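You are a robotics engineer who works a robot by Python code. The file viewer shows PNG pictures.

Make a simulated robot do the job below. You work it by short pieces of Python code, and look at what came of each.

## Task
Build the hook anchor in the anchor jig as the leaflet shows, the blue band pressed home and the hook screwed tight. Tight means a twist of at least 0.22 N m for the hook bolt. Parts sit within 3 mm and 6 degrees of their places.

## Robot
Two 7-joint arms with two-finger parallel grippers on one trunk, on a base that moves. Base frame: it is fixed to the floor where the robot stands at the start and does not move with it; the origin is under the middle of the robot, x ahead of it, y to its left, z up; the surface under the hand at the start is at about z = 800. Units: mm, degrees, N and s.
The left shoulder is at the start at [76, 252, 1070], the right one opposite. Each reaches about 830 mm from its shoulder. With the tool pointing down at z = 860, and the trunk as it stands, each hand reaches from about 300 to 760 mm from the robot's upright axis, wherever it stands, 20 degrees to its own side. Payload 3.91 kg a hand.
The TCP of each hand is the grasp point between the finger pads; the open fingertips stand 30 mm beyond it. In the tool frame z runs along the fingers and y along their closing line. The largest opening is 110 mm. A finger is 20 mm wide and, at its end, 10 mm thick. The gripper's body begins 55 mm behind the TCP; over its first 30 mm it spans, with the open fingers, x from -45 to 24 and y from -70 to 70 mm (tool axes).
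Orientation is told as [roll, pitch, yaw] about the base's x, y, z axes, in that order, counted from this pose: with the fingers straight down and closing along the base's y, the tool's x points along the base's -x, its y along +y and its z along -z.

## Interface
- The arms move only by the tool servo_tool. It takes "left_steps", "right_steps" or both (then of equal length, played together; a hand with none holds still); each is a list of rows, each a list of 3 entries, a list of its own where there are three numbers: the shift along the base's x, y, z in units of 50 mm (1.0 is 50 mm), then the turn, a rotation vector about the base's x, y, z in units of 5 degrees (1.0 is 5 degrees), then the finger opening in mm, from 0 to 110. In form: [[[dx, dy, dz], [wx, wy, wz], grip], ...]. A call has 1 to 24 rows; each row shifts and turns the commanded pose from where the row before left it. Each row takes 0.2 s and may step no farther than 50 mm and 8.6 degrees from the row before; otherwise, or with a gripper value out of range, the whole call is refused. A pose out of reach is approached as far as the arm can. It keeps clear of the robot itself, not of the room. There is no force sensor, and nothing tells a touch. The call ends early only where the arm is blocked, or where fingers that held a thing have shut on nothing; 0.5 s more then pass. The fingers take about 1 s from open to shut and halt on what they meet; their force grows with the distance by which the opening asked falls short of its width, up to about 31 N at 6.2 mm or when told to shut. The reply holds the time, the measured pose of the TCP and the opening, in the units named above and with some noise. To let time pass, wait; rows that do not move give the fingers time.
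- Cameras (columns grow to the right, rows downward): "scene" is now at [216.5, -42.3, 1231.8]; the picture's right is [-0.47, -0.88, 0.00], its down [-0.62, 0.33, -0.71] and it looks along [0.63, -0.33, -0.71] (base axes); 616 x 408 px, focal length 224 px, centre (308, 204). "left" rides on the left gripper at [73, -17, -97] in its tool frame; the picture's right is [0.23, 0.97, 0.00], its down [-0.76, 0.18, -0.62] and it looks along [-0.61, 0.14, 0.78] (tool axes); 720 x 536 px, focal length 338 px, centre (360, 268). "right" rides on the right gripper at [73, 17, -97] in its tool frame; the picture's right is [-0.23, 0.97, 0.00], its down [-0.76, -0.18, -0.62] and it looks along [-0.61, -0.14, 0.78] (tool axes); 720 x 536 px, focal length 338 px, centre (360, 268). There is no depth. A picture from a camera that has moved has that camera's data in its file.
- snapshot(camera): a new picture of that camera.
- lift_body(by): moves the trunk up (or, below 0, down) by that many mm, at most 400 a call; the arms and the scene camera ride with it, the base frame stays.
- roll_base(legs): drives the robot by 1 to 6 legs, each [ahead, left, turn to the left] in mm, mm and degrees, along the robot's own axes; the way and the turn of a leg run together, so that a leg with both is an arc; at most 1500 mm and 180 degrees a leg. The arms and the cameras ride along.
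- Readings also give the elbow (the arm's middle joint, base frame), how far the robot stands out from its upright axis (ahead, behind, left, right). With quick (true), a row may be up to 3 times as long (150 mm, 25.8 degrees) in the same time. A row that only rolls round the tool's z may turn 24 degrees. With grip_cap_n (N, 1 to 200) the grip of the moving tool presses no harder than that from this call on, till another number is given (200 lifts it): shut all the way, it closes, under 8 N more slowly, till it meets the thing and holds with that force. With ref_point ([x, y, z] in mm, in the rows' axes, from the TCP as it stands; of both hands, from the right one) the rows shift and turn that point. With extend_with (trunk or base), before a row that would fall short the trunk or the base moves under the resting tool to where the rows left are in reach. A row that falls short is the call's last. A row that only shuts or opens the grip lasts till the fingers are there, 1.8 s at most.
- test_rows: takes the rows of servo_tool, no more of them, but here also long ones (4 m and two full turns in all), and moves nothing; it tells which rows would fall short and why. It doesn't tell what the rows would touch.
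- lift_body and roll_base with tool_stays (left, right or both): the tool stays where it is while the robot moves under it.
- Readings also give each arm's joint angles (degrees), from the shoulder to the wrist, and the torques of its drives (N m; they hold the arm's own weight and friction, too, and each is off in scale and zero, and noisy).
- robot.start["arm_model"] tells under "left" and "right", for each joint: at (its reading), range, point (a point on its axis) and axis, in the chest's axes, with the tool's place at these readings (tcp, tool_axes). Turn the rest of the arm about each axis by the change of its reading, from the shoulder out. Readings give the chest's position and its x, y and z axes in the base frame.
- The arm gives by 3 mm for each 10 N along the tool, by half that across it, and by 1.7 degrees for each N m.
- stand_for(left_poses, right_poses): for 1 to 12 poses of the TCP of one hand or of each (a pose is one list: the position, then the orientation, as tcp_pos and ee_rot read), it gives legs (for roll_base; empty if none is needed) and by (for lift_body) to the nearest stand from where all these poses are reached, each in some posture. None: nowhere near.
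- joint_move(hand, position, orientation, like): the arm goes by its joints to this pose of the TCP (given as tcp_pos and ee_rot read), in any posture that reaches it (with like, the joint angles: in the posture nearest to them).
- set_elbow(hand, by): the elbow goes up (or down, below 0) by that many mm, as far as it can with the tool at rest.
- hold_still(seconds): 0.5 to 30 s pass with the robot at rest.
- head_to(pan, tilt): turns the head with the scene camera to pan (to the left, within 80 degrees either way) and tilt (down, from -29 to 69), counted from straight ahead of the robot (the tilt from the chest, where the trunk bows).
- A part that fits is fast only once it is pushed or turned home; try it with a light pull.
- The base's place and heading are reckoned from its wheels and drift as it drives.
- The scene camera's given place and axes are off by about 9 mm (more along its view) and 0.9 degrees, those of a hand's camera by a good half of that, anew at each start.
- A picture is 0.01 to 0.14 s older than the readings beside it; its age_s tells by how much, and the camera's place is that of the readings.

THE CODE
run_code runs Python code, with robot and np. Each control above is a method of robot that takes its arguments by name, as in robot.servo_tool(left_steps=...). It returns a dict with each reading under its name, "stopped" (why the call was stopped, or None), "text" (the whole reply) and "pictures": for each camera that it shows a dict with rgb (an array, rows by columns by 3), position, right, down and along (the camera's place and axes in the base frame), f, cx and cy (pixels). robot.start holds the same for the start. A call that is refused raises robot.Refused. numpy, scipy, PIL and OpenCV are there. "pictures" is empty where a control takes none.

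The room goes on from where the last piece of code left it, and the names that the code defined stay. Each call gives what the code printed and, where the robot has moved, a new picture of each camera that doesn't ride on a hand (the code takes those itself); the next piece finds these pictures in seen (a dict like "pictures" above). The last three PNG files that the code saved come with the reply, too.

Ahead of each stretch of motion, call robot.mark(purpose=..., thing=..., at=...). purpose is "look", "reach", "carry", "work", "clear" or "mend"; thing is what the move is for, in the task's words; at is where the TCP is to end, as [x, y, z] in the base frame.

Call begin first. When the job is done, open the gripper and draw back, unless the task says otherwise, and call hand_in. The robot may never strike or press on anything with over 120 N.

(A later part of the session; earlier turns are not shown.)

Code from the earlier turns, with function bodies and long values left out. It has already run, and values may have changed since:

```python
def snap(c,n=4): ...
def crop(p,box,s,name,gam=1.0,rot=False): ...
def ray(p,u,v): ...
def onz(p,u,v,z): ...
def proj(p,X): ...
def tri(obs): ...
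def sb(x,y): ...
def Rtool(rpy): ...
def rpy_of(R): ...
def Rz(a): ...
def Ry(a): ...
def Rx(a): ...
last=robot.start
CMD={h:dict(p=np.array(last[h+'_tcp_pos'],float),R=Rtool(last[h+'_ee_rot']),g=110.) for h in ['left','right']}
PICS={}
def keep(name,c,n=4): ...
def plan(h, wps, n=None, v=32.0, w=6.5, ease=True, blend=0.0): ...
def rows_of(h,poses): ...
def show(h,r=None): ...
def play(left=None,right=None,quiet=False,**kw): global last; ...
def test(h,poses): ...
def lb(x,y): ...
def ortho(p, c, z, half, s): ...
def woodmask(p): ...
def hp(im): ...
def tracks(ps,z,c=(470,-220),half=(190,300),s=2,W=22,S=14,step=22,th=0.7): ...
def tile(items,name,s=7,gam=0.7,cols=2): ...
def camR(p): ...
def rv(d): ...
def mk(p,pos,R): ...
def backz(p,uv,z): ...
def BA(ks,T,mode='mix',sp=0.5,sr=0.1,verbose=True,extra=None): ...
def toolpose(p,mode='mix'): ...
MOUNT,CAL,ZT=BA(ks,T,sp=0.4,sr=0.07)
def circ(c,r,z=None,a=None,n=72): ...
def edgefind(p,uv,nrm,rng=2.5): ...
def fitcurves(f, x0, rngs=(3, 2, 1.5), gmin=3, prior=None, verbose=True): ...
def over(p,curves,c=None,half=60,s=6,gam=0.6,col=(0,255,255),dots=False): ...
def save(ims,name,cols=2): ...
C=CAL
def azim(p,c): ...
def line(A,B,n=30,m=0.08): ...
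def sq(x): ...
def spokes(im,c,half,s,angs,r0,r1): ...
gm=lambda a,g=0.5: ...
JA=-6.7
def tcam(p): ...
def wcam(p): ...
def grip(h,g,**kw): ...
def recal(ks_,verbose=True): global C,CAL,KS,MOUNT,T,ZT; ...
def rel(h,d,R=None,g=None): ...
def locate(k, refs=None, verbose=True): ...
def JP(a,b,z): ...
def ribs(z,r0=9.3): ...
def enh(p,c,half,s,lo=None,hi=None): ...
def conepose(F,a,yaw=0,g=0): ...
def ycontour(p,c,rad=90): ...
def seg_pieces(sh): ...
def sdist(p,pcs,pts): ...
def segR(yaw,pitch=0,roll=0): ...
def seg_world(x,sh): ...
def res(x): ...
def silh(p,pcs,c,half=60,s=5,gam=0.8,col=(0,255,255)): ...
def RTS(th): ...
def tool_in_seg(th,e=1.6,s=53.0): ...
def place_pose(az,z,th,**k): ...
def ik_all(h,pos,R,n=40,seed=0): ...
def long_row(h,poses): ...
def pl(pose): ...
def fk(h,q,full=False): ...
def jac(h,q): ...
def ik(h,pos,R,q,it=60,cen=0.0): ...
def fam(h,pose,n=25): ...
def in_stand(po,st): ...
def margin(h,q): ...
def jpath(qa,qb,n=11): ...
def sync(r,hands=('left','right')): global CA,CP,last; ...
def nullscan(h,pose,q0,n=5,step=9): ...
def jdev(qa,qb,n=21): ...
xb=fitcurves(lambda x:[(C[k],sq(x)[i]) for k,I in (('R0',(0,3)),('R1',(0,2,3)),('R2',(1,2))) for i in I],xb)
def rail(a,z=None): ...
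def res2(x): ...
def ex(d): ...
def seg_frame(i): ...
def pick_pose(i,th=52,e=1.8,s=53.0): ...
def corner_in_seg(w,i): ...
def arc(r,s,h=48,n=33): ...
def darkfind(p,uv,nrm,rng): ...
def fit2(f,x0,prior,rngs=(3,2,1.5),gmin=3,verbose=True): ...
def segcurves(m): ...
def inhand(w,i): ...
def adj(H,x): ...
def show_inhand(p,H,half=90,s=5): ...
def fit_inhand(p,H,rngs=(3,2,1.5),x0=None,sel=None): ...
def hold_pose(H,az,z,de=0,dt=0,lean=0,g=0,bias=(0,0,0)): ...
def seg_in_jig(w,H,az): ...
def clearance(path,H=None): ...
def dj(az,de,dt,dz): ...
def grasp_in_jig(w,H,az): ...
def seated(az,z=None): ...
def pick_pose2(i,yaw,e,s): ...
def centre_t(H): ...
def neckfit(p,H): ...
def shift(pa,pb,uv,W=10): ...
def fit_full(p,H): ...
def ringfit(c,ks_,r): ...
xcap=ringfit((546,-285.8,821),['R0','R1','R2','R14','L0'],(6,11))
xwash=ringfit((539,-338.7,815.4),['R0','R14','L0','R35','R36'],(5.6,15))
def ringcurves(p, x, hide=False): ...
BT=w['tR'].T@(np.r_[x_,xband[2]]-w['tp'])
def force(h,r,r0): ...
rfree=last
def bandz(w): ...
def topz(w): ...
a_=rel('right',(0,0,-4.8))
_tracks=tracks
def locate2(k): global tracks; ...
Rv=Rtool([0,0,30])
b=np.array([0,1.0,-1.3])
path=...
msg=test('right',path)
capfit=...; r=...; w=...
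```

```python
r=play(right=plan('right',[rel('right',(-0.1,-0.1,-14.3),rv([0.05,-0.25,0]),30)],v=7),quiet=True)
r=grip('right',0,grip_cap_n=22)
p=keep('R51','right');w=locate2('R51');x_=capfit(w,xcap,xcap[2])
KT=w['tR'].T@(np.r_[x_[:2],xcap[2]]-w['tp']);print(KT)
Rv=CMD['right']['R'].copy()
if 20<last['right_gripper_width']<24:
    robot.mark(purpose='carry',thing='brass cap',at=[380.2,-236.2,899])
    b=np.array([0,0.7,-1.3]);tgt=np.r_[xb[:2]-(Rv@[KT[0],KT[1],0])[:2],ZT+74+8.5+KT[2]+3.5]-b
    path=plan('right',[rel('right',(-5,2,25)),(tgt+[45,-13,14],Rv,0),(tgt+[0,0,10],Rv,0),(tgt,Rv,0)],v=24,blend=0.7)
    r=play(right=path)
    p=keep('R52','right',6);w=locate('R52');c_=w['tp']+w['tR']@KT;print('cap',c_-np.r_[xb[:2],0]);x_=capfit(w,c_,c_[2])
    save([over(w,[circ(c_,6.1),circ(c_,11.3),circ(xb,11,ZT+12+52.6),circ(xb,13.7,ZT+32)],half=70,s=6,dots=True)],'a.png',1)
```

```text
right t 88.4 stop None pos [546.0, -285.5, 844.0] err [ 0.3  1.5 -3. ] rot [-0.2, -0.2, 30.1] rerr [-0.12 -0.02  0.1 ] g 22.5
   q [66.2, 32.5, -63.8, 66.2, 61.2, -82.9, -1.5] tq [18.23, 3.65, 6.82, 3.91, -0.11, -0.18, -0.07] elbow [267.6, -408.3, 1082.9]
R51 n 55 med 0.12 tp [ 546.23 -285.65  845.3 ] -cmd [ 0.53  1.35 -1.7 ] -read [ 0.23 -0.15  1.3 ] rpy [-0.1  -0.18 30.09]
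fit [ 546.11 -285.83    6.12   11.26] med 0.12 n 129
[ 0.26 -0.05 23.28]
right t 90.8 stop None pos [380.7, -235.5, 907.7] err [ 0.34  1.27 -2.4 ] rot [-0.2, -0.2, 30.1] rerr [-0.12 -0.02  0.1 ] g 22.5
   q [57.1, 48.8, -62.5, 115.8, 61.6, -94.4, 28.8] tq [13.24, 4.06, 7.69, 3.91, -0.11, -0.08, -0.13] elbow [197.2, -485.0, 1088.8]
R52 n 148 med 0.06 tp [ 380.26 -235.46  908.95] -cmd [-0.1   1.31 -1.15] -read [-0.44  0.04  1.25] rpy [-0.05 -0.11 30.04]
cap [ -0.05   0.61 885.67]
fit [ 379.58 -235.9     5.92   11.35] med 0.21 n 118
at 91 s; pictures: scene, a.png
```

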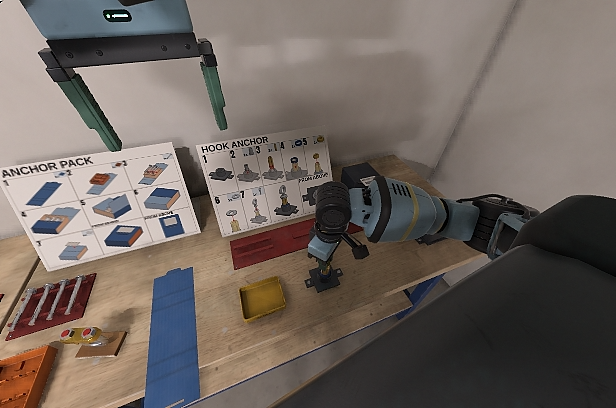

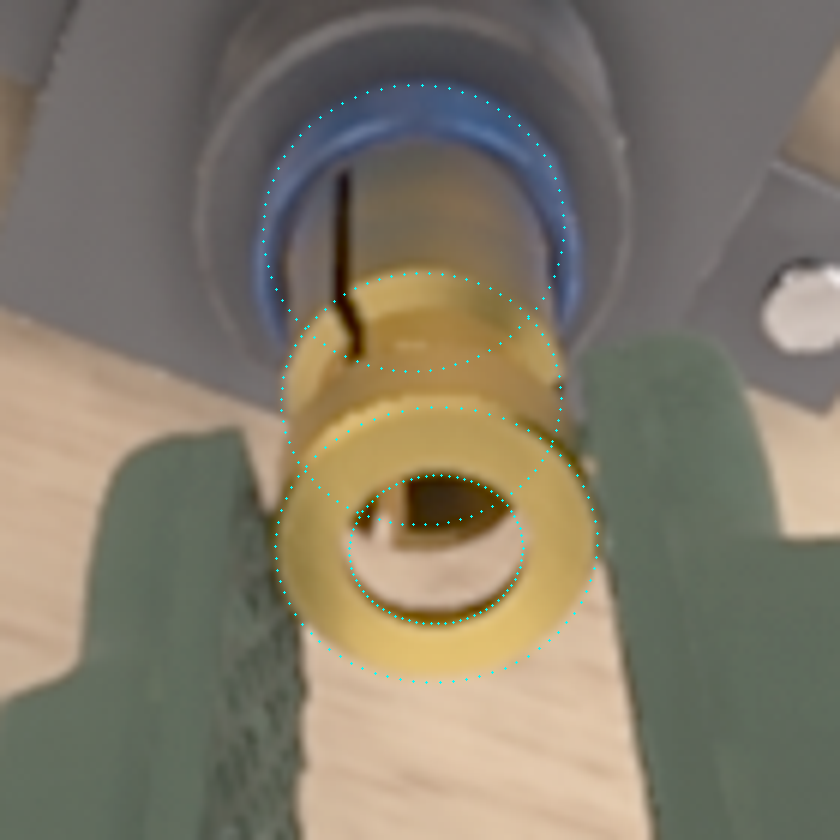

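```python
rfree=last
r=play(right=[rel('right',(0,-0.5,-z)) for z in (2,4,6,8,10,11)])
p=keep('R53','right');w=locate('R53');c_=w['tp']+w['tR']@KT;print('cap',c_-np.r_[xb[:2],0],force('right',r,rfree));x_=capfit(w,c_,c_[2])
tile([(PICS[k],(300,130,440,280)) for k in ['R52','R53']],'a.png',5,0.7,2)
```

```text
right t 92.1 stop None pos [381.1, -236.2, 898.7] err [ 0.74  1.07 -0.4 ] rot [-0.2, -0.2, 30.1] rerr [-0.12 -0.02  0.1 ] g 22.5
   q [56.2, 48.7, -63.0, 114.9, 60.6, -93.2, 28.2] tq [12.21, 4.01, 6.97, 3.03, -0.21, -0.05, -0.09] elbow [196.5, -484.8, 1085.1]
R53 n 142 med 0.05 tp [ 380.67 -236.29  898.98] -cmd [ 0.31  0.98 -0.12] -read [-0.43 -0.09  0.28] rpy [-0.02 -0.15 30.08]
cap [  0.36  -0.2  875.7 ] [-1.27 -0.1   4.01]
fit [ 380.44 -236.52    6.25   10.97] med 0.12 n 121
at 92 s; pictures: scene, a.png
```

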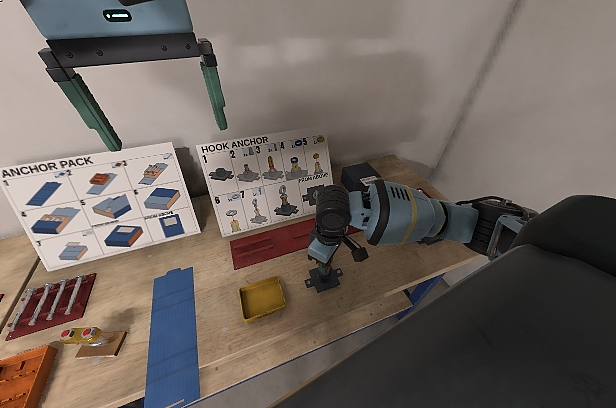

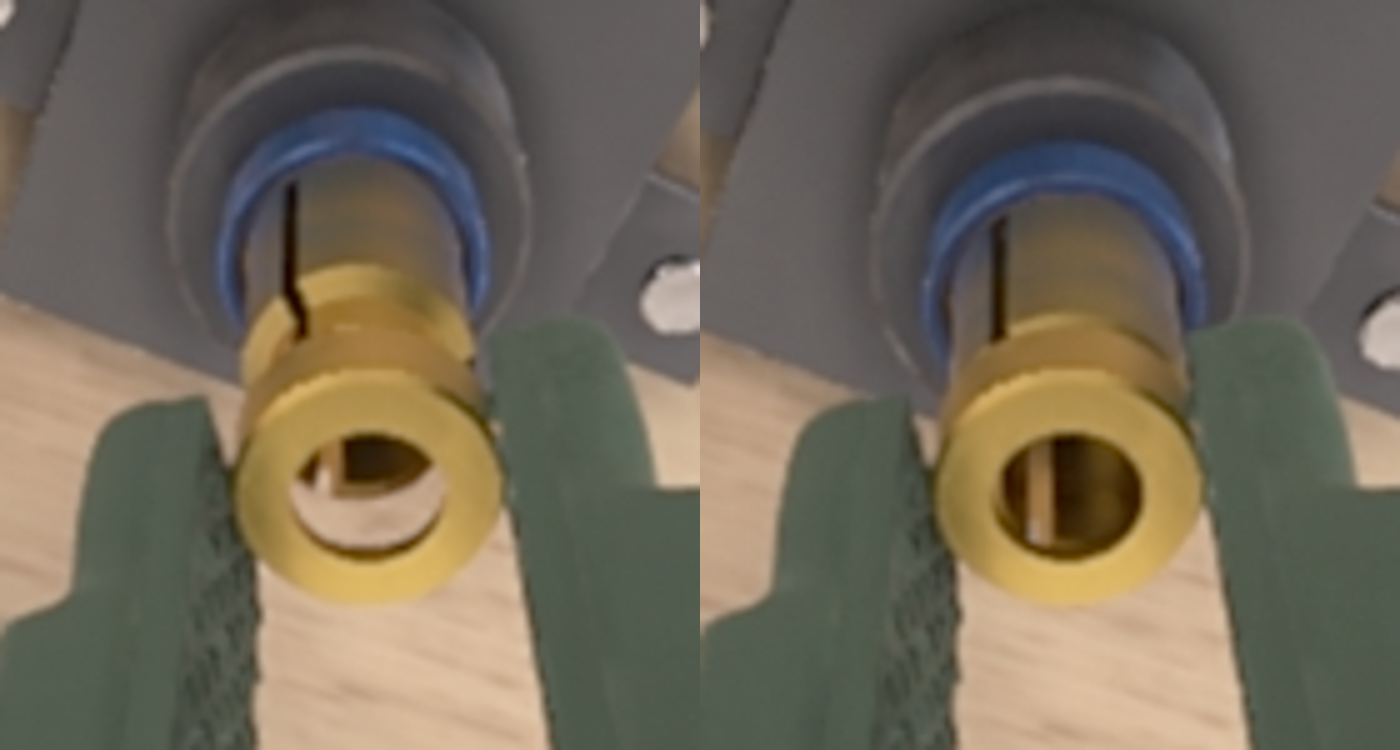

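```python
robot.mark(purpose='work',thing='brass cap',at=[380.2,-236.2,898])
r=play(right=[rel('right',(-0.1,0,-z)) for z in (2,4)])
p=keep('R54','right');w=locate('R54');c_=w['tp']+w['tR']@KT;print('cap',c_-np.r_[xb[:2],0],force('right',r,rfree));x_=capfit(w,c_,c_[2])
tile([(PICS[k],(300,130,440,280)) for k in ['R53','R54']],'a.png',5,0.7,2)
tile([(PICS['R15'],(150,10,250,110)),(PICS['R16'],(140,0,240,100))],'b.png',7,1.5,2)
```

```text
right t 92.7 stop None pos [381.3, -235.9, 898.7] err [1.04 1.37 3.6 ] rot [-0.3, -0.3, 30.1] rerr [-0.16 -0.16  0.1 ] g 22.5
   q [56.2, 48.6, -63.0, 114.7, 60.5, -93.2, 28.1] tq [8.85, 3.74, 3.93, 1.58, -0.23, 0.29, -0.07] elbow [196.5, -484.8, 1085.1]
R54 n 148 med 0.05 tp [ 380.94 -236.17  898.74] -cmd [0.67 1.1  3.64] -read [-0.36 -0.27  0.04] rpy [-0.1  -0.21 30.09]
cap [  0.67  -0.09 875.46] [-2.01 -1.01 14.48]
fit [ 380.76 -236.42    6.24   10.94] med 0.12 n 121
at 93 s; pictures: scene, a.png, b.png
```

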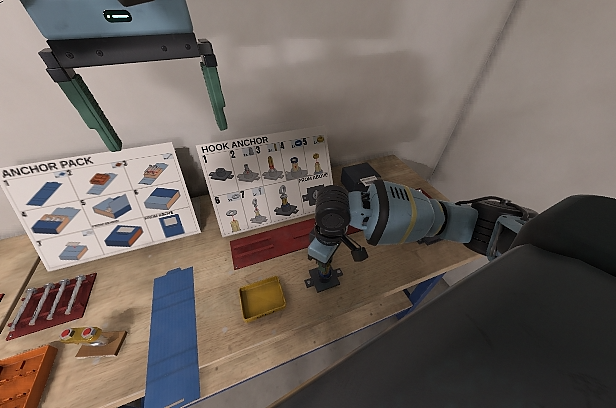

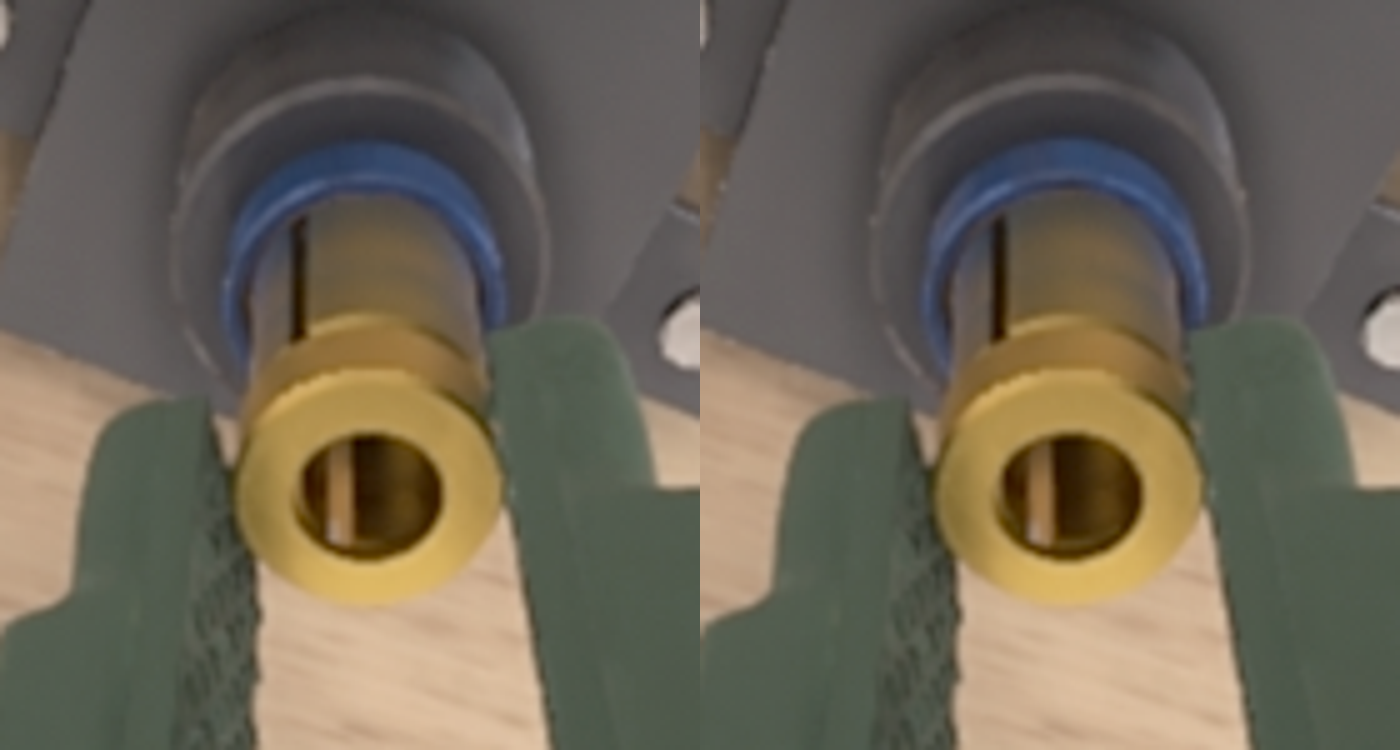

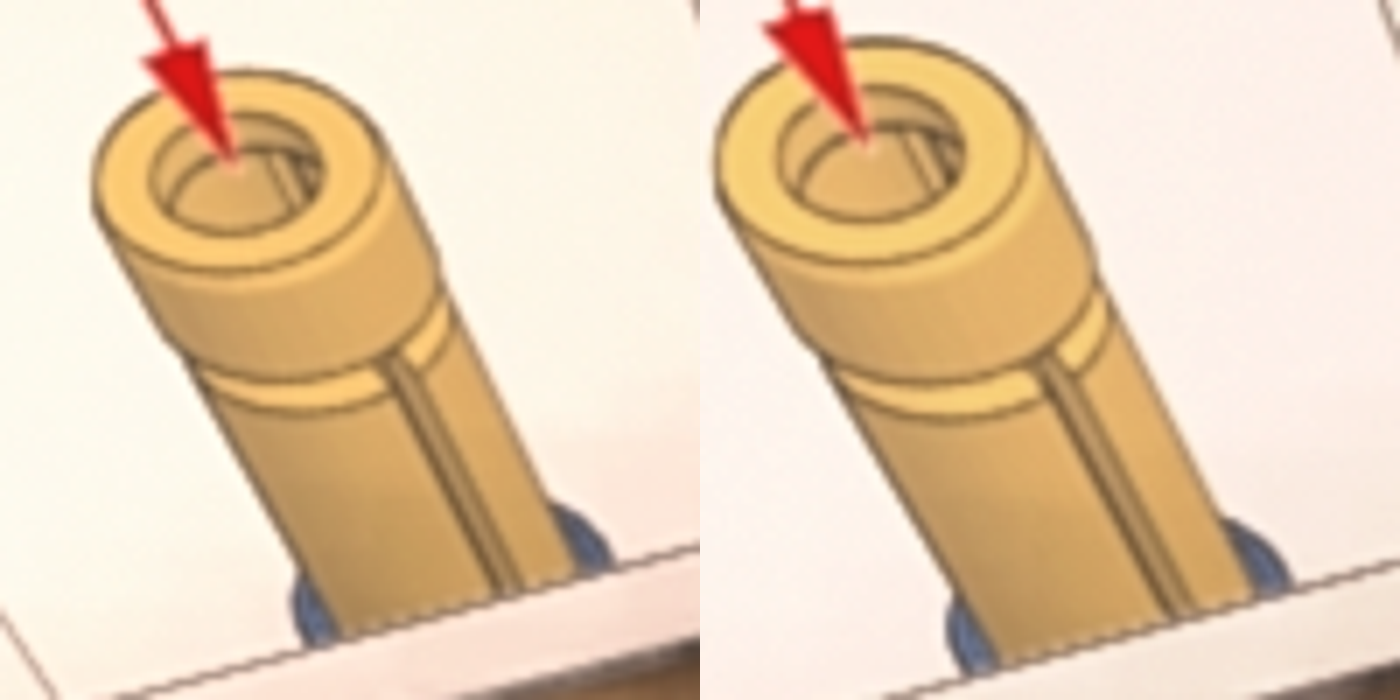

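```python
robot.mark(purpose='clear',thing='brass cap',at=[380.2,-236.2,915])
a_=rel('right',(0,0,4.3))
r=play(right=[a_,(a_[0],a_[1],42)],quiet=True)
p=keep('R55','right');w=locate('R55');x_=capfit(w,xb,875.6)
Rv=Rtool([0,0,72]);b=np.array([0.4,1.2,-1.3])
robot.mark(purpose='reach',thing='washer',at=[539.6,-338.5,841])
path=plan('right',[rel('right',(2,-1,19)),(np.array([528,-331,890.]),Rv,42),(np.array([539.6,-338.5,858])-b,Rv,42)],v=22,w=7,blend=0.45)
clearance(path);print([ (p_[:3]).round() for p_,_,_ in path[:5]]);msg=test('right',path);print(msg)
if 'every row' in msg:
    r=play(right=path)
    p=keep('R56','right',6);w=locate2('R56')
    def washfit(w,c,z): return fitcurves(lambda x:[(w,circ(x,rr,z,a=azim(w,np.r_[c[:2],z])+np.arange(a0,a1,4))) for rr,a0,a1 in ((x[2],-85,85),(x[3],110,250))],[*c[:2],5.9,16.1],rngs=(3,1.5,1.2),prior=[5,5,.3,.3])
    x_=washfit(w,xwash,816.2)
    crop(p,(0,0,720,536),2,'a.png',0.8)
```

```text
R55 n 145 med 0.06 tp [ 379.89 -236.28  897.29] -cmd [-0.38  0.98 -2.1 ] -read [-1.11  0.02 -0.01] rpy [-0.11 -0.28 30.14]
fit [ 380.45 -236.44    6.21   10.88] med 0.16 n 127
tip lowest [ 539. -340.  829.]; cam lowest [ 494. -430.  964.]; bodyL lowest [ 487. -275.  914.]; bodyR lowest [ 620. -319.  914.]; 12 rows
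[array([ 382., -238.,  910.]), array([ 393., -245.,  916.]), array([ 411., -256.,  913.]), array([ 429., -268.,  909.]), array([ 447., -279.,  906.])]
every row is in reach
right t 96.4 stop None pos [539.2, -338.4, 858.7] err [ 0.   1.3 -0.6] rot [0.0, 0.1, 71.8] rerr [-0.1   0.03 -0.2 ] g 42.4
   q [67.4, 39.0, -65.2, 67.7, 65.5, -82.3, -47.2] tq [17.23, 4.65, 7.14, 3.62, -0.13, -0.09, -0.09] elbow [253.0, -442.3, 1103.0]
R56 n 211 med 0.11 tp [ 539.6  -337.93  858.2 ] -cmd [ 0.4   1.77 -1.1 ] -read [ 0.4   0.47 -0.5 ] rpy [ 0.04  0.08 71.99]
fit [ 539.74 -338.6     6.29   16.18] med 0.09 n 82
at 96 s; pictures: scene, a.png
```

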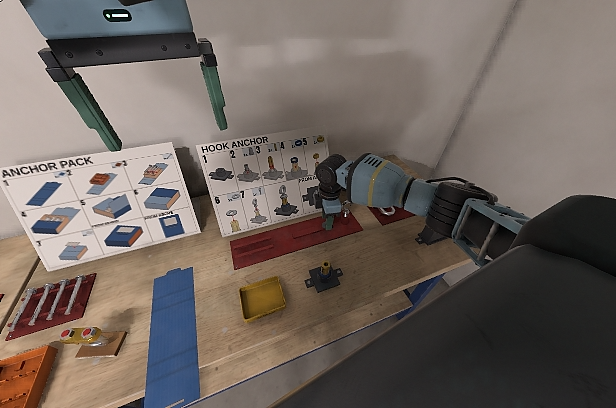

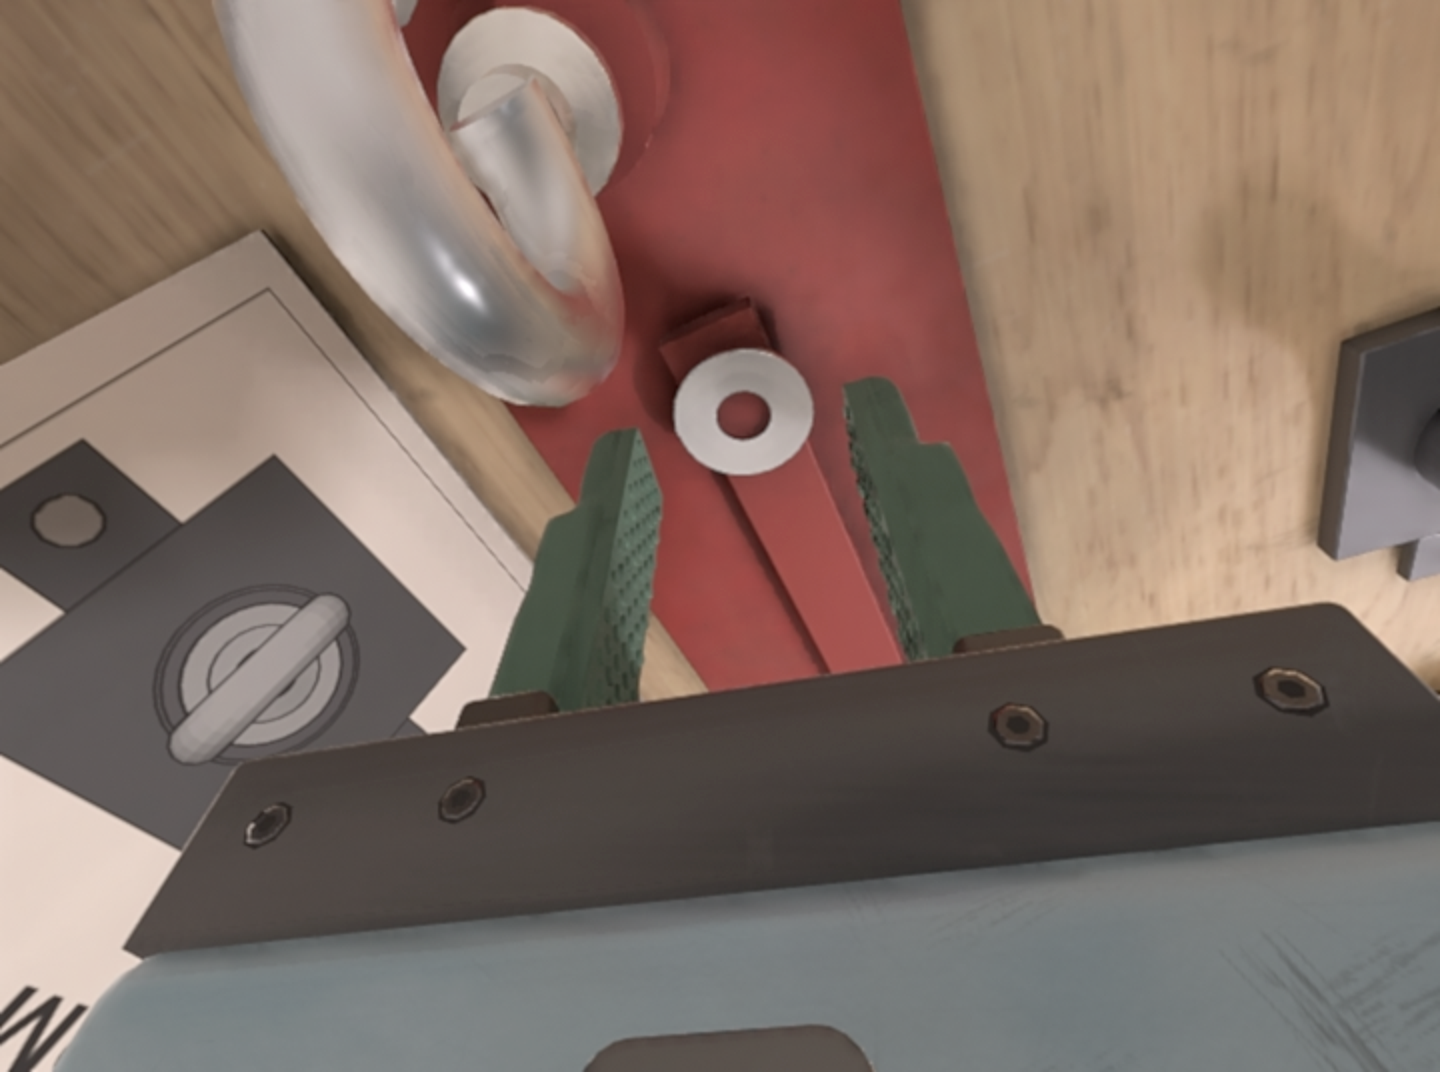

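```python
r=play(right=plan('right',[rel('right',(0.1,-0.6,-16.5),None,39)],v=8),quiet=True)
r=grip('right',0,grip_cap_n=12)
p=keep('R57','right');w=locate2('R57');x_=washfit(w,xwash,816.2)
WT=w['tR'].T@(np.r_[x_[:2],816.2]-w['tp']);print(WT)
Rv=CMD['right']['R'].copy()
if 30<last['right_gripper_width']<34:
    robot.mark(purpose='carry',thing='washer',at=[380.3,-236.3,904])
    b=np.array([0.2,1.1,-1.2]);tgt=np.r_[np.array([380.3,-236.35])-(Rv@[WT[0],WT[1],0])[:2],875.6+2.7+WT[2]+3.5]-b
    path=plan('right',[rel('right',(-8,6,22)),(tgt+[40,-26,14],Rv,0),(tgt+[0,0,9],Rv,0),(tgt,Rv,0)],v=24,blend=0.7)
    r=play(right=path)
    p=keep('R58','right',6);w=locate('R58');c_=w['tp']+w['tR']@WT;print('washer',c_-np.r_[xb[:2],0]);x_=washfit(w,c_,c_[2])
    save([over(CAL['R57'],[circ(xwash,16.1)],half=70,s=5,dots=True),over(w,[circ(c_,6.2),circ(c_,16.1),circ(xb,11,ZT+12+52.6),circ(xb,13.7,ZT+32)],half=70,s=5,dots=True)],'a.png',2)
```

```text
right t 98.5 stop None pos [539.4, -339.2, 840.4] err [ 0.1  1.1 -2.4] rot [0.0, 0.1, 71.8] rerr [-0.1   0.03 -0.2 ] g 30.9
   q [66.3, 37.8, -65.4, 65.2, 64.8, -80.4, -48.3] tq [17.75, 4.88, 7.03, 3.72, -0.06, -0.21, -0.11] elbow [253.8, -434.6, 1095.7]
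R57 n 170 med 0.14 tp [ 539.72 -339.09  840.66] -cmd [ 0.42  1.21 -2.14] -read [0.32 0.11 0.26] rpy [ 0.04  0.13 71.89]
fit [ 539.94 -338.6     6.28   16.1 ] med 0.1 n 82
[-0.59 -0.07 24.46]
right t 101.1 stop None pos [379.6, -237.8, 906.5] err [-0.25  0.19 -0.96] rot [0.0, 0.1, 71.8] rerr [-0.1   0.03 -0.2 ] g 30.9
   q [60.0, 49.9, -66.7, 115.6, 63.0, -92.1, -12.1] tq [12.91, 5.0, 7.8, 3.69, -0.02, -0.1, -0.05] elbow [202.7, -492.0, 1099.3]
R58 n 94 med 0.06 tp [ 379.47 -236.8   906.31] -cmd [-0.37  1.19 -1.15] -read [-0.13  1.   -0.19] rpy [ 0.16  0.14 71.85]
washer [ -0.51  -0.05 881.85]
fit [ 379.48 -236.39    6.11   15.92] med 0.11 n 82
at 101 s; pictures: scene, a.png
```

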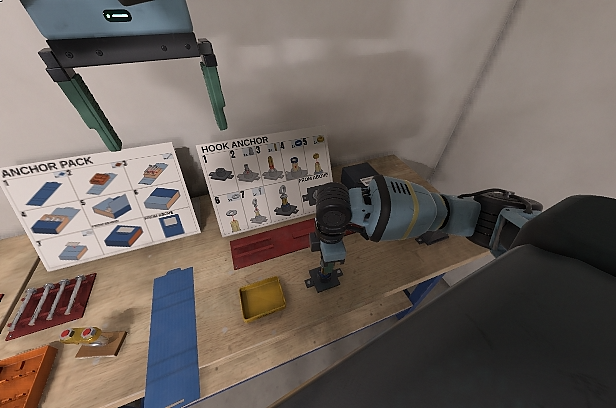

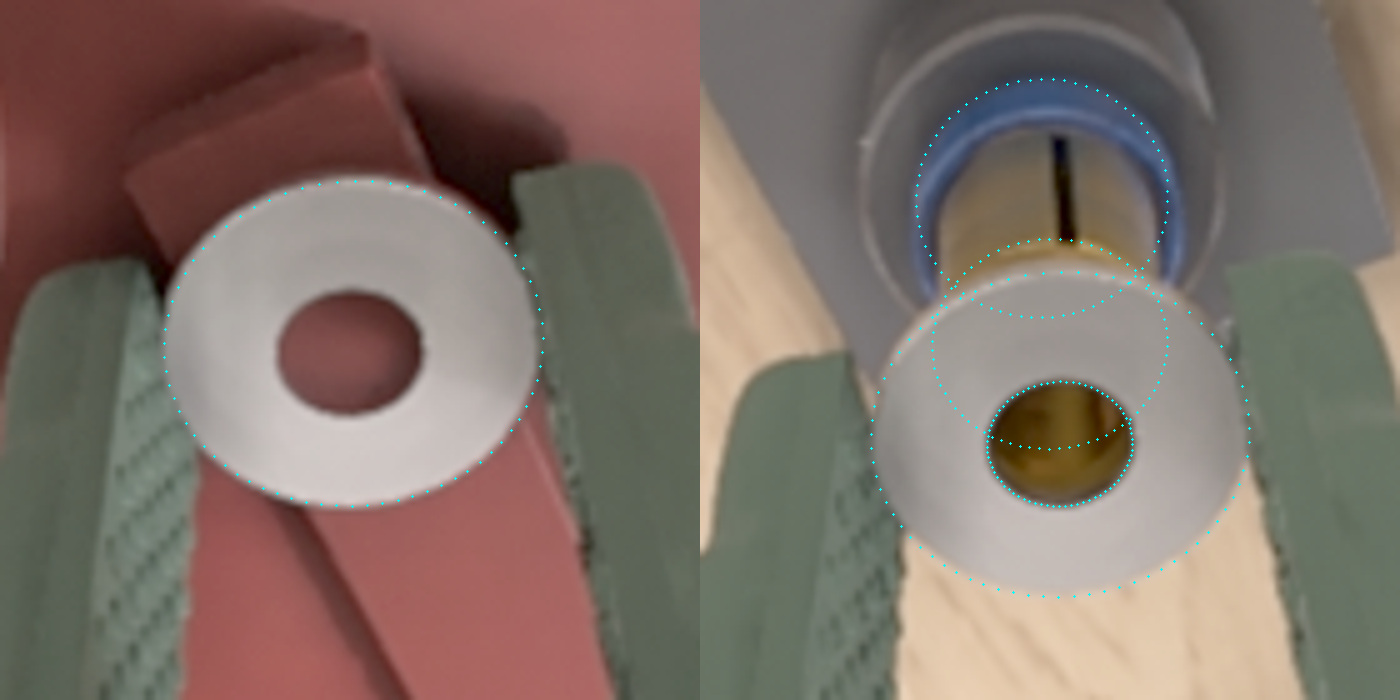

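```python
rfree=last
r=play(right=[rel('right',(0.55,0,-2)),rel('right',(0.55,0,-3.9))])
p=keep('R59','right');w=locate('R59');c_=w['tp']+w['tR']@WT;d_=c_-np.r_[xb[:2],0];print('washer',d_,force('right',r,rfree))
if np.hypot(d_[0]-.15,d_[1]+.1)<0.6 and c_[2]<879:
    robot.mark(purpose='clear',thing='washer',at=[380.3,-236.3,925])
    r=grip('right',42)
    p=keep('R60','right');w=locate('R60');x_=washfit(w,c_,878.2)
tile([(q,(290,130,450,280)) for q in [PICS['R59'],p]],'a.png',5,0.7,2)
# the hook
def hookpts(x,ang):
    # x: cx,cy,cz (ring centre), R, r, yaw of the ring plane
    d=Rz(x[5])@np.array([1.,0,0]);a=np.radians(ang);rad=np.outer(np.cos(a),d)+np.outer(np.sin(a),[0,0,1.]);tan=np.outer(-np.sin(a),d)+np.outer(np.cos(a),[0,0,1.])
    return x[:3]+x[3]*rad,tan
def tube(p,c,tan,r):
    v=c-p['position'];vp=v-tan*(v*tan).sum(1)[:,None];D=np.linalg.norm(vp,axis=1)[:,None];n=np.cross(vp/D,tan);k=r/D
    return [(p,c+r*(sg*n*np.sqrt(1-k*k)-vp/D*k)) for sg in (-1,1)]
def shank(p,c,z0,z1,r): return tube(p,line((c[0],c[1],z0),(c[0],c[1],z1),14),np.tile([0,0,1.],(14,1)),r)
xh=np.array([532.5,-409,886,18,4.6,83.3])
save([over(C[k],[c for _,c in tube(C[k],*hookpts(xh,np.arange(-50,190,5.)),xh[4])+shank(C[k],xh,838,850,5)]+[circ(xh,11,858),circ(xh,13,835)],c=(532,-409,862),half=60,s=5,dots=True) for k in ['R35','R39','R0','R14']],'b.png',2)
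```

```text
right t 101.7 stop None pos [381.9, -236.0, 901.9] err [ 1.5   1.99 -1.66] rot [0.0, 0.1, 71.8] rerr [-0.1   0.03 -0.2 ] g 30.9
   q [59.8, 49.7, -66.8, 115.0, 62.7, -91.7, -12.4] tq [11.66, 4.63, 6.98, 3.64, -0.03, -0.05, -0.04] elbow [201.2, -487.8, 1097.8]
R59 n 91 med 0.08 tp [ 380.51 -236.32  903.35] -cmd [ 0.11  1.67 -0.21] -read [-1.39 -0.32  1.45] rpy [ 0.16  0.1  71.88]
washer [  0.52   0.44 878.88] [ 0.47 -0.78  2.74]
at 102 s; pictures: scene, a.png, b.png
```

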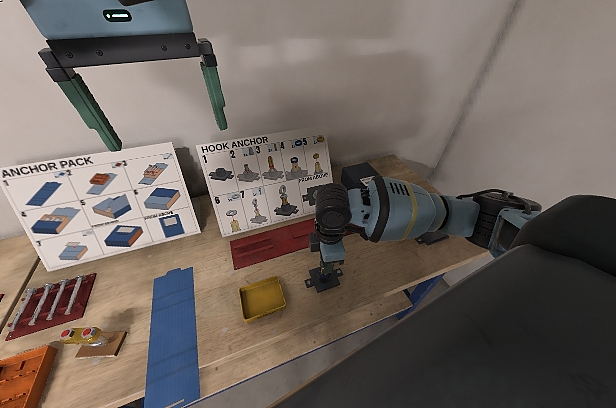

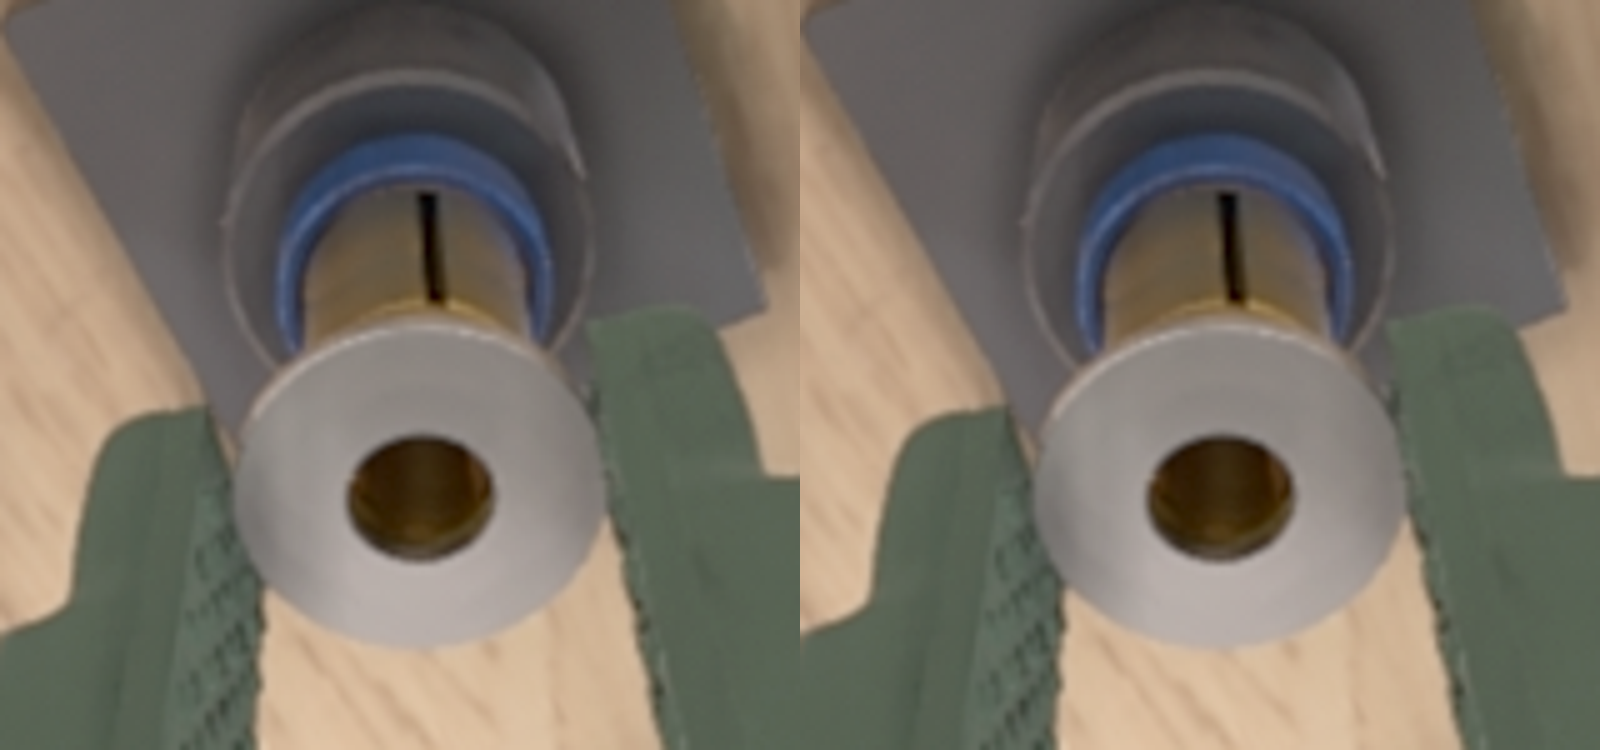

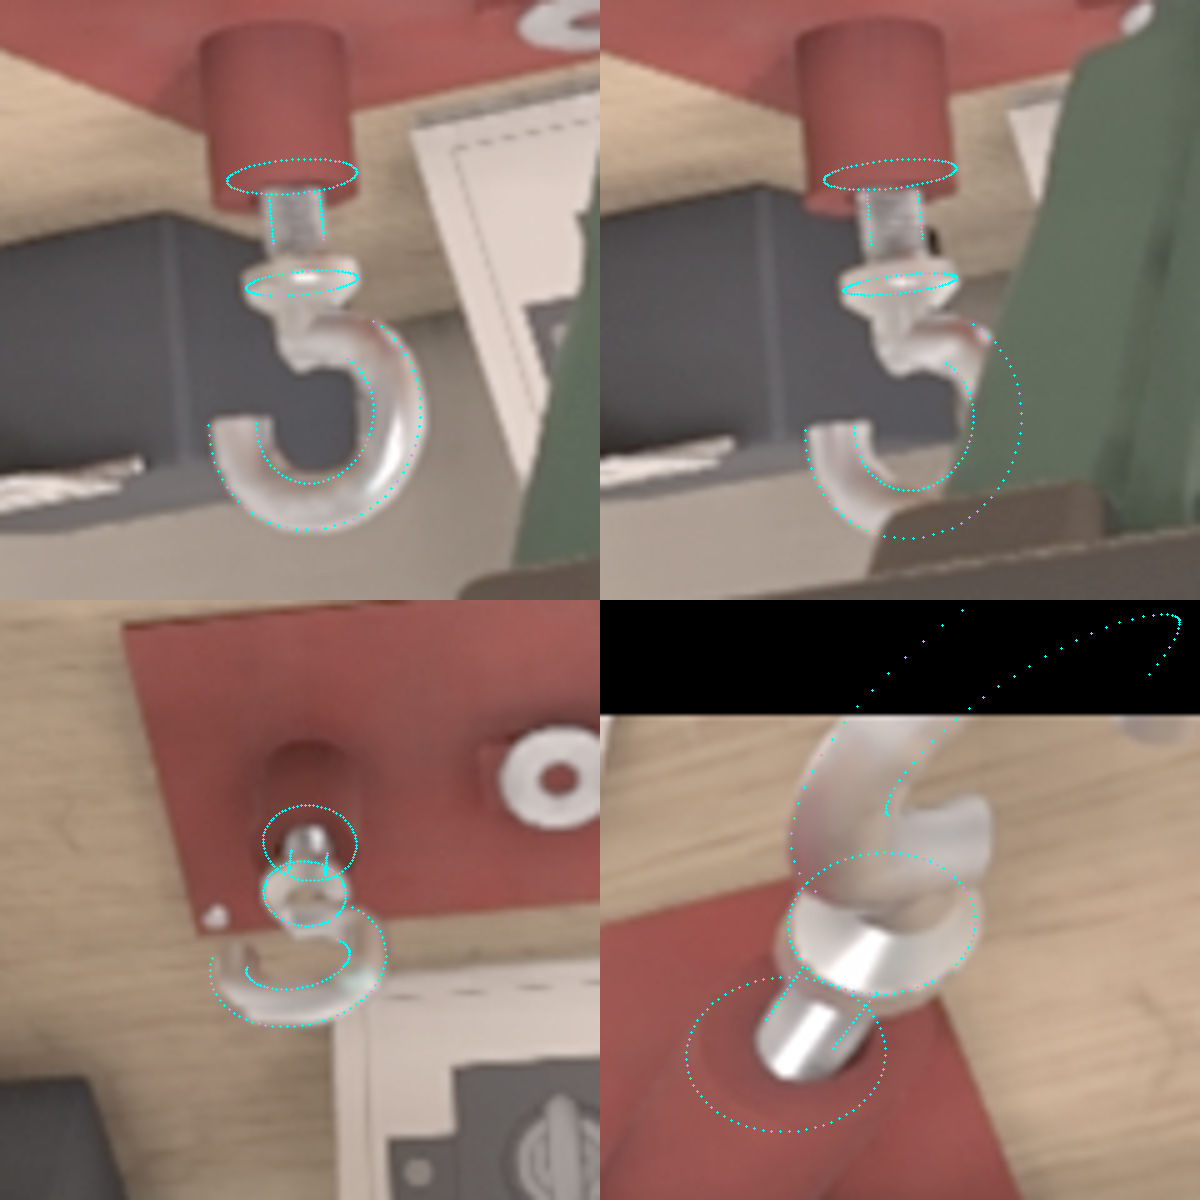

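```python
a_=rel('right',(-0.25,-0.35,0.6))
r=play(right=[a_,a_],quiet=True)
robot.mark(purpose='clear',thing='washer',at=[380.3,-236.3,925])
r=grip('right',42)
p=keep('R60','right');w=locate('R60');xw2=washfit(w,c_,878.7);print(xw2[:2]-xb[:2])
save([over(w,[circ(xb,6.1,878.7),circ(xb,16,878.7)],half=60,s=6,dots=True)],'a.png',1)
def hook_model(x):
    # x: collar top centre (3), tilt x, tilt y, plane yaw, ring centre height, ring R, wire r, shank r, collar r
    R=rv([x[3],x[4],0])@Rz(x[5]);return x[:3],R
def hook_curves(p,o,R,d,ring=(-40,175),sh=(-17,-8),col=None):
    out=[]
    if ring:
        a=np.radians(np.arange(ring[0],ring[1],4.));c=np.stack([d[1]*np.cos(a),0*a,d[0]+d[1]*np.sin(a)],1);t=np.stack([-np.sin(a),0*a,np.cos(a)],1)
        out+=tube(p,c@R.T+o,t@R.T,d[2])
    if sh: out+=tube(p,line(o+R[:,2]*sh[0],o+R[:,2]*sh[1],max(14,int(sh[1]-sh[0]))),np.tile(R[:,2],(max(14,int(sh[1]-sh[0])),1)),d[3])
    if col is not None: out+=[(p,circ([0,0,0],d[4],a=col)@R.T+o)]
    return out
def hf(x):
    o,R=hook_model(x);d=x[6:]
    return sum([hook_curves(C[k],o,R,d) for k in ['R35','R36','R37']],[])+hook_curves(C['R14'],o,R,d,ring=(-25,25),sh=(-20,-14))+hook_curves(C['R56'],o,R,d,ring=(-10,85),sh=None,col=np.arange(60,240,4))+hook_curves(C['R57'],o,R,d,ring=(0,85),sh=None,col=np.arange(130,240,4))
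XH=fitcurves(hf,[532.5,-409.3,857.5,0,0,83.3,28,17.7,5.5,5.5,11.2],rngs=(12,6,3,2,1.5),gmin=4)
o,R=hook_model(XH)
save([over(C[k],[c for q,c in hf(XH) if q is C[k]],c=cc,half=h,s=600//(2*h),dots=True) for k,h,cc in [('R35',50,(532,-409,870)),('R14',50,(532,-409,855)),('R56',150,(532,-400,875)),('R57',150,(532,-405,880))]],'b.png',2)
```

```text
right t 103.1 stop None pos [381.1, -237.9, 902.2] err [ 0.95  0.44 -1.96] rot [0.0, 0.1, 71.8] rerr [-0.1   0.03 -0.2 ] g 41.7
   q [59.7, 49.8, -66.8, 115.1, 62.6, -91.6, -12.4] tq [13.4, 4.06, 7.47, 3.25, -0.05, -0.18, 0.0] elbow [203.1, -489.0, 1098.9]
R60 n 88 med 0.07 tp [ 379.99 -237.09  901.59] -cmd [-0.15  1.24 -2.57] -read [-1.11  0.81 -0.61] rpy [ 0.17  0.14 71.9 ]
fit [ 380.72 -236.34    6.04   15.89] med 0.11 n 79
[ 0.56 -0.1 ]
code76:17: RuntimeWarning: invalid value encountered in sqrt
  return [(p,c+r*(sg*n*np.sqrt(1-k*k)-vp/D*k)) for sg in (-1,1)]
fit [ 531.45 -408.36  859.79   -2.41    0.17   83.37   27.21   16.9     5.6     6.24   11.06] med 0.2 n 560
at 103 s; pictures: scene, a.png, b.png
```

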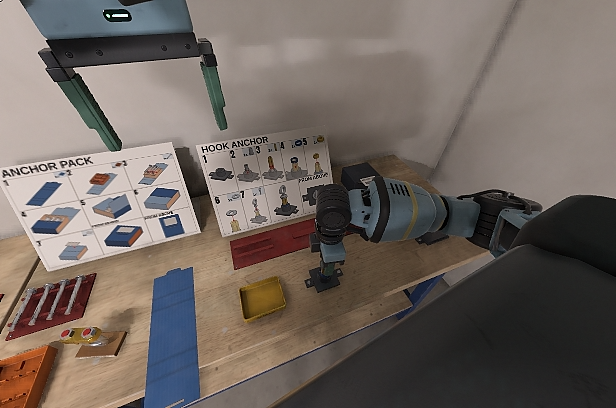

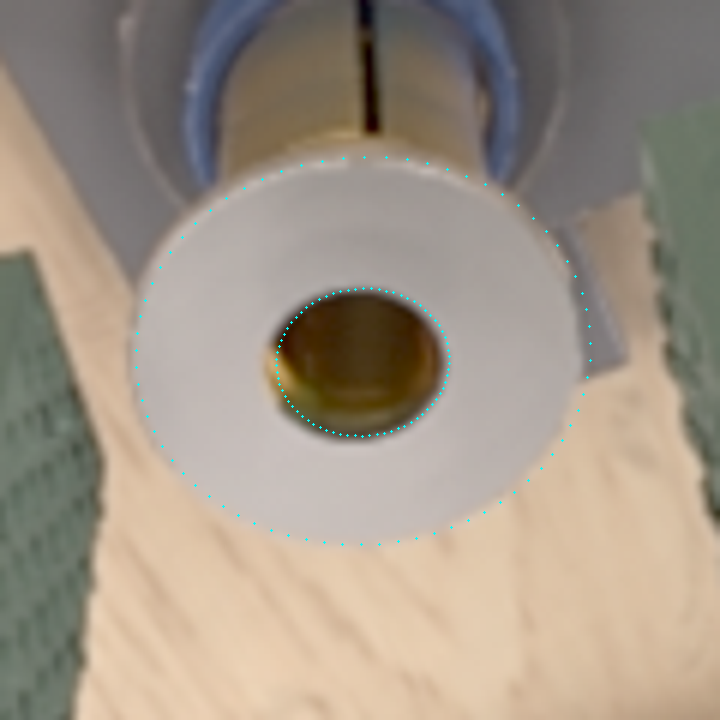

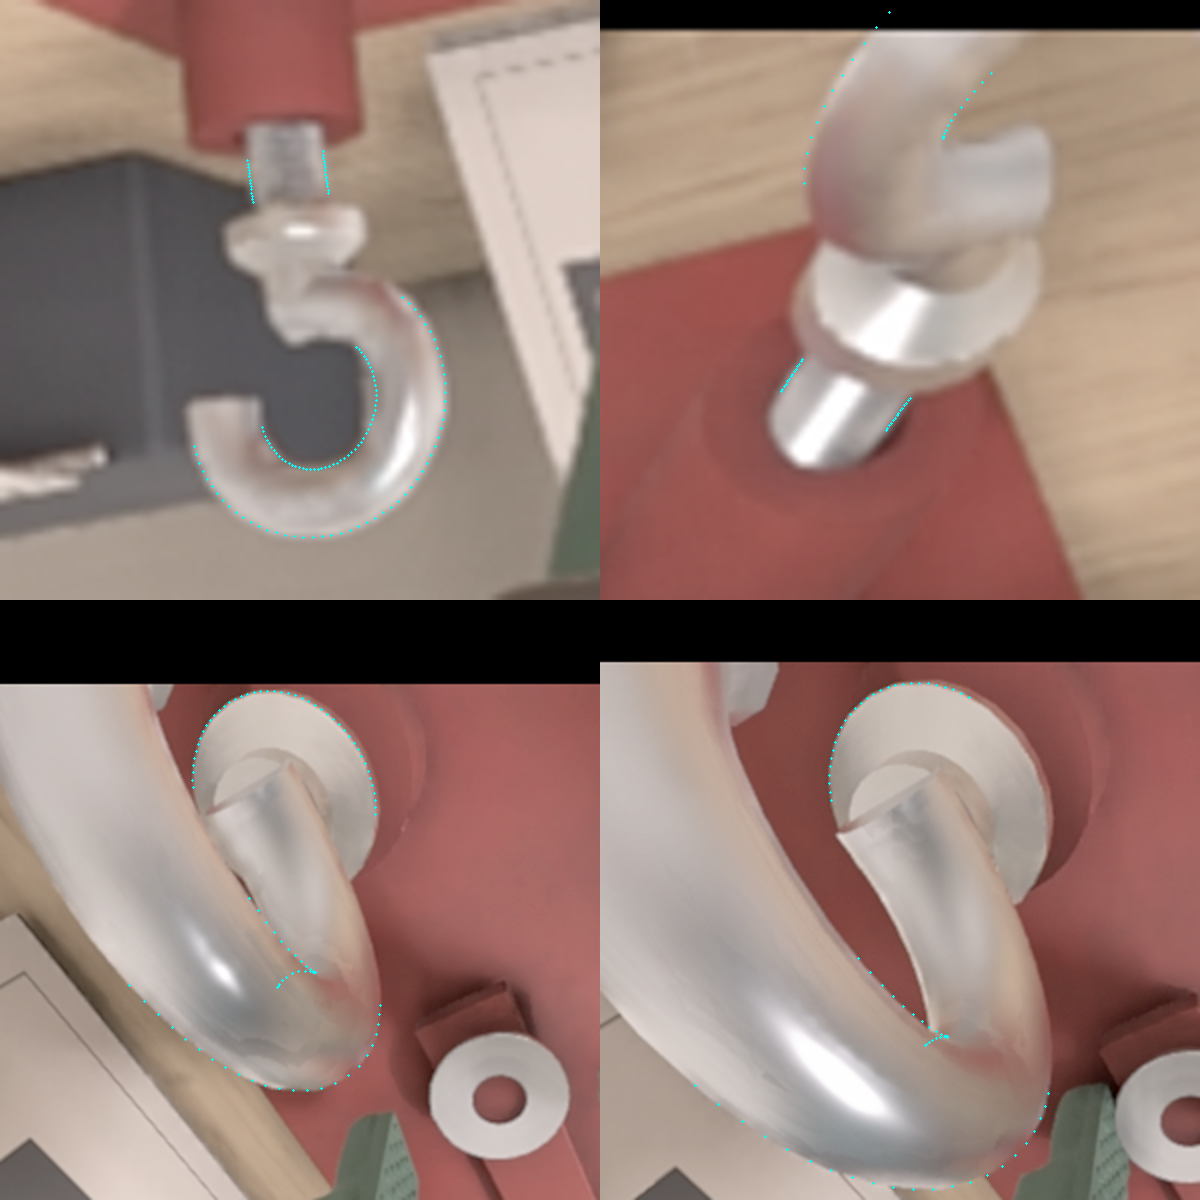

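```python
def holdf(x):
    out=[]
    for k in ['R35','R37','R39']: out+=shank(C[k],x,828,835,x[2])+[(C[k],circ(x,x[2],x[3],azim(C[k],[*x[:2],830])+np.arange(100,145,3))),(C[k],circ(x,x[2],x[3],azim(C[k],[*x[:2],830])-np.arange(100,145,3)))]
    for k in ['R14','R35','R0','R40','R50']: out+=[(CAL[k],circ(x,x[2],ZT+6,azim(CAL[k],[*x[:2],830])+np.arange(-60,60,4)))]
    return out
xho=fitcurves(holdf,[531.5,-410,14.3,837.5],rngs=(4,2,1.5),gmin=1.5)
o,R=hook_model(XH)
for z in (805.5,821.5,837.5): print(z,o+R[:,2]*(z-o[2])/R[2,2])
c_=(531.5,-409,830)
save([over(enh(CAL[k],c_,30,1,lo=10,hi=190),[circ(xho,xho[2],xho[3]),circ(xho,xho[2],ZT+6),circ(xho,6.3,xho[3])],c=c_,half=h,s=480//(2*h),dots=True,gam=0.8) for k,h in [('R35',30),('R14',40),('R50',80)]],'a.png',3)
print(robot.test_rows(right_steps=[[[0,0,0.5],[0,0,0],42],[[0,0,0.5],[0,0,27],42]])['text'])
pL=keep('L1','left');crop(pL,(0,0,720,536),1.2,'b.png',0.8)
```

```text
fit [ 530.89 -410.03   14.62  839.51] med 0.16 n 320
805.5 [ 531.29 -410.64  805.5 ]
821.5 [ 531.34 -409.97  821.5 ]
837.5 [ 531.38 -409.29  837.5 ]
every row is in reach
at 103 s; pictures: scene, a.png, b.png
```

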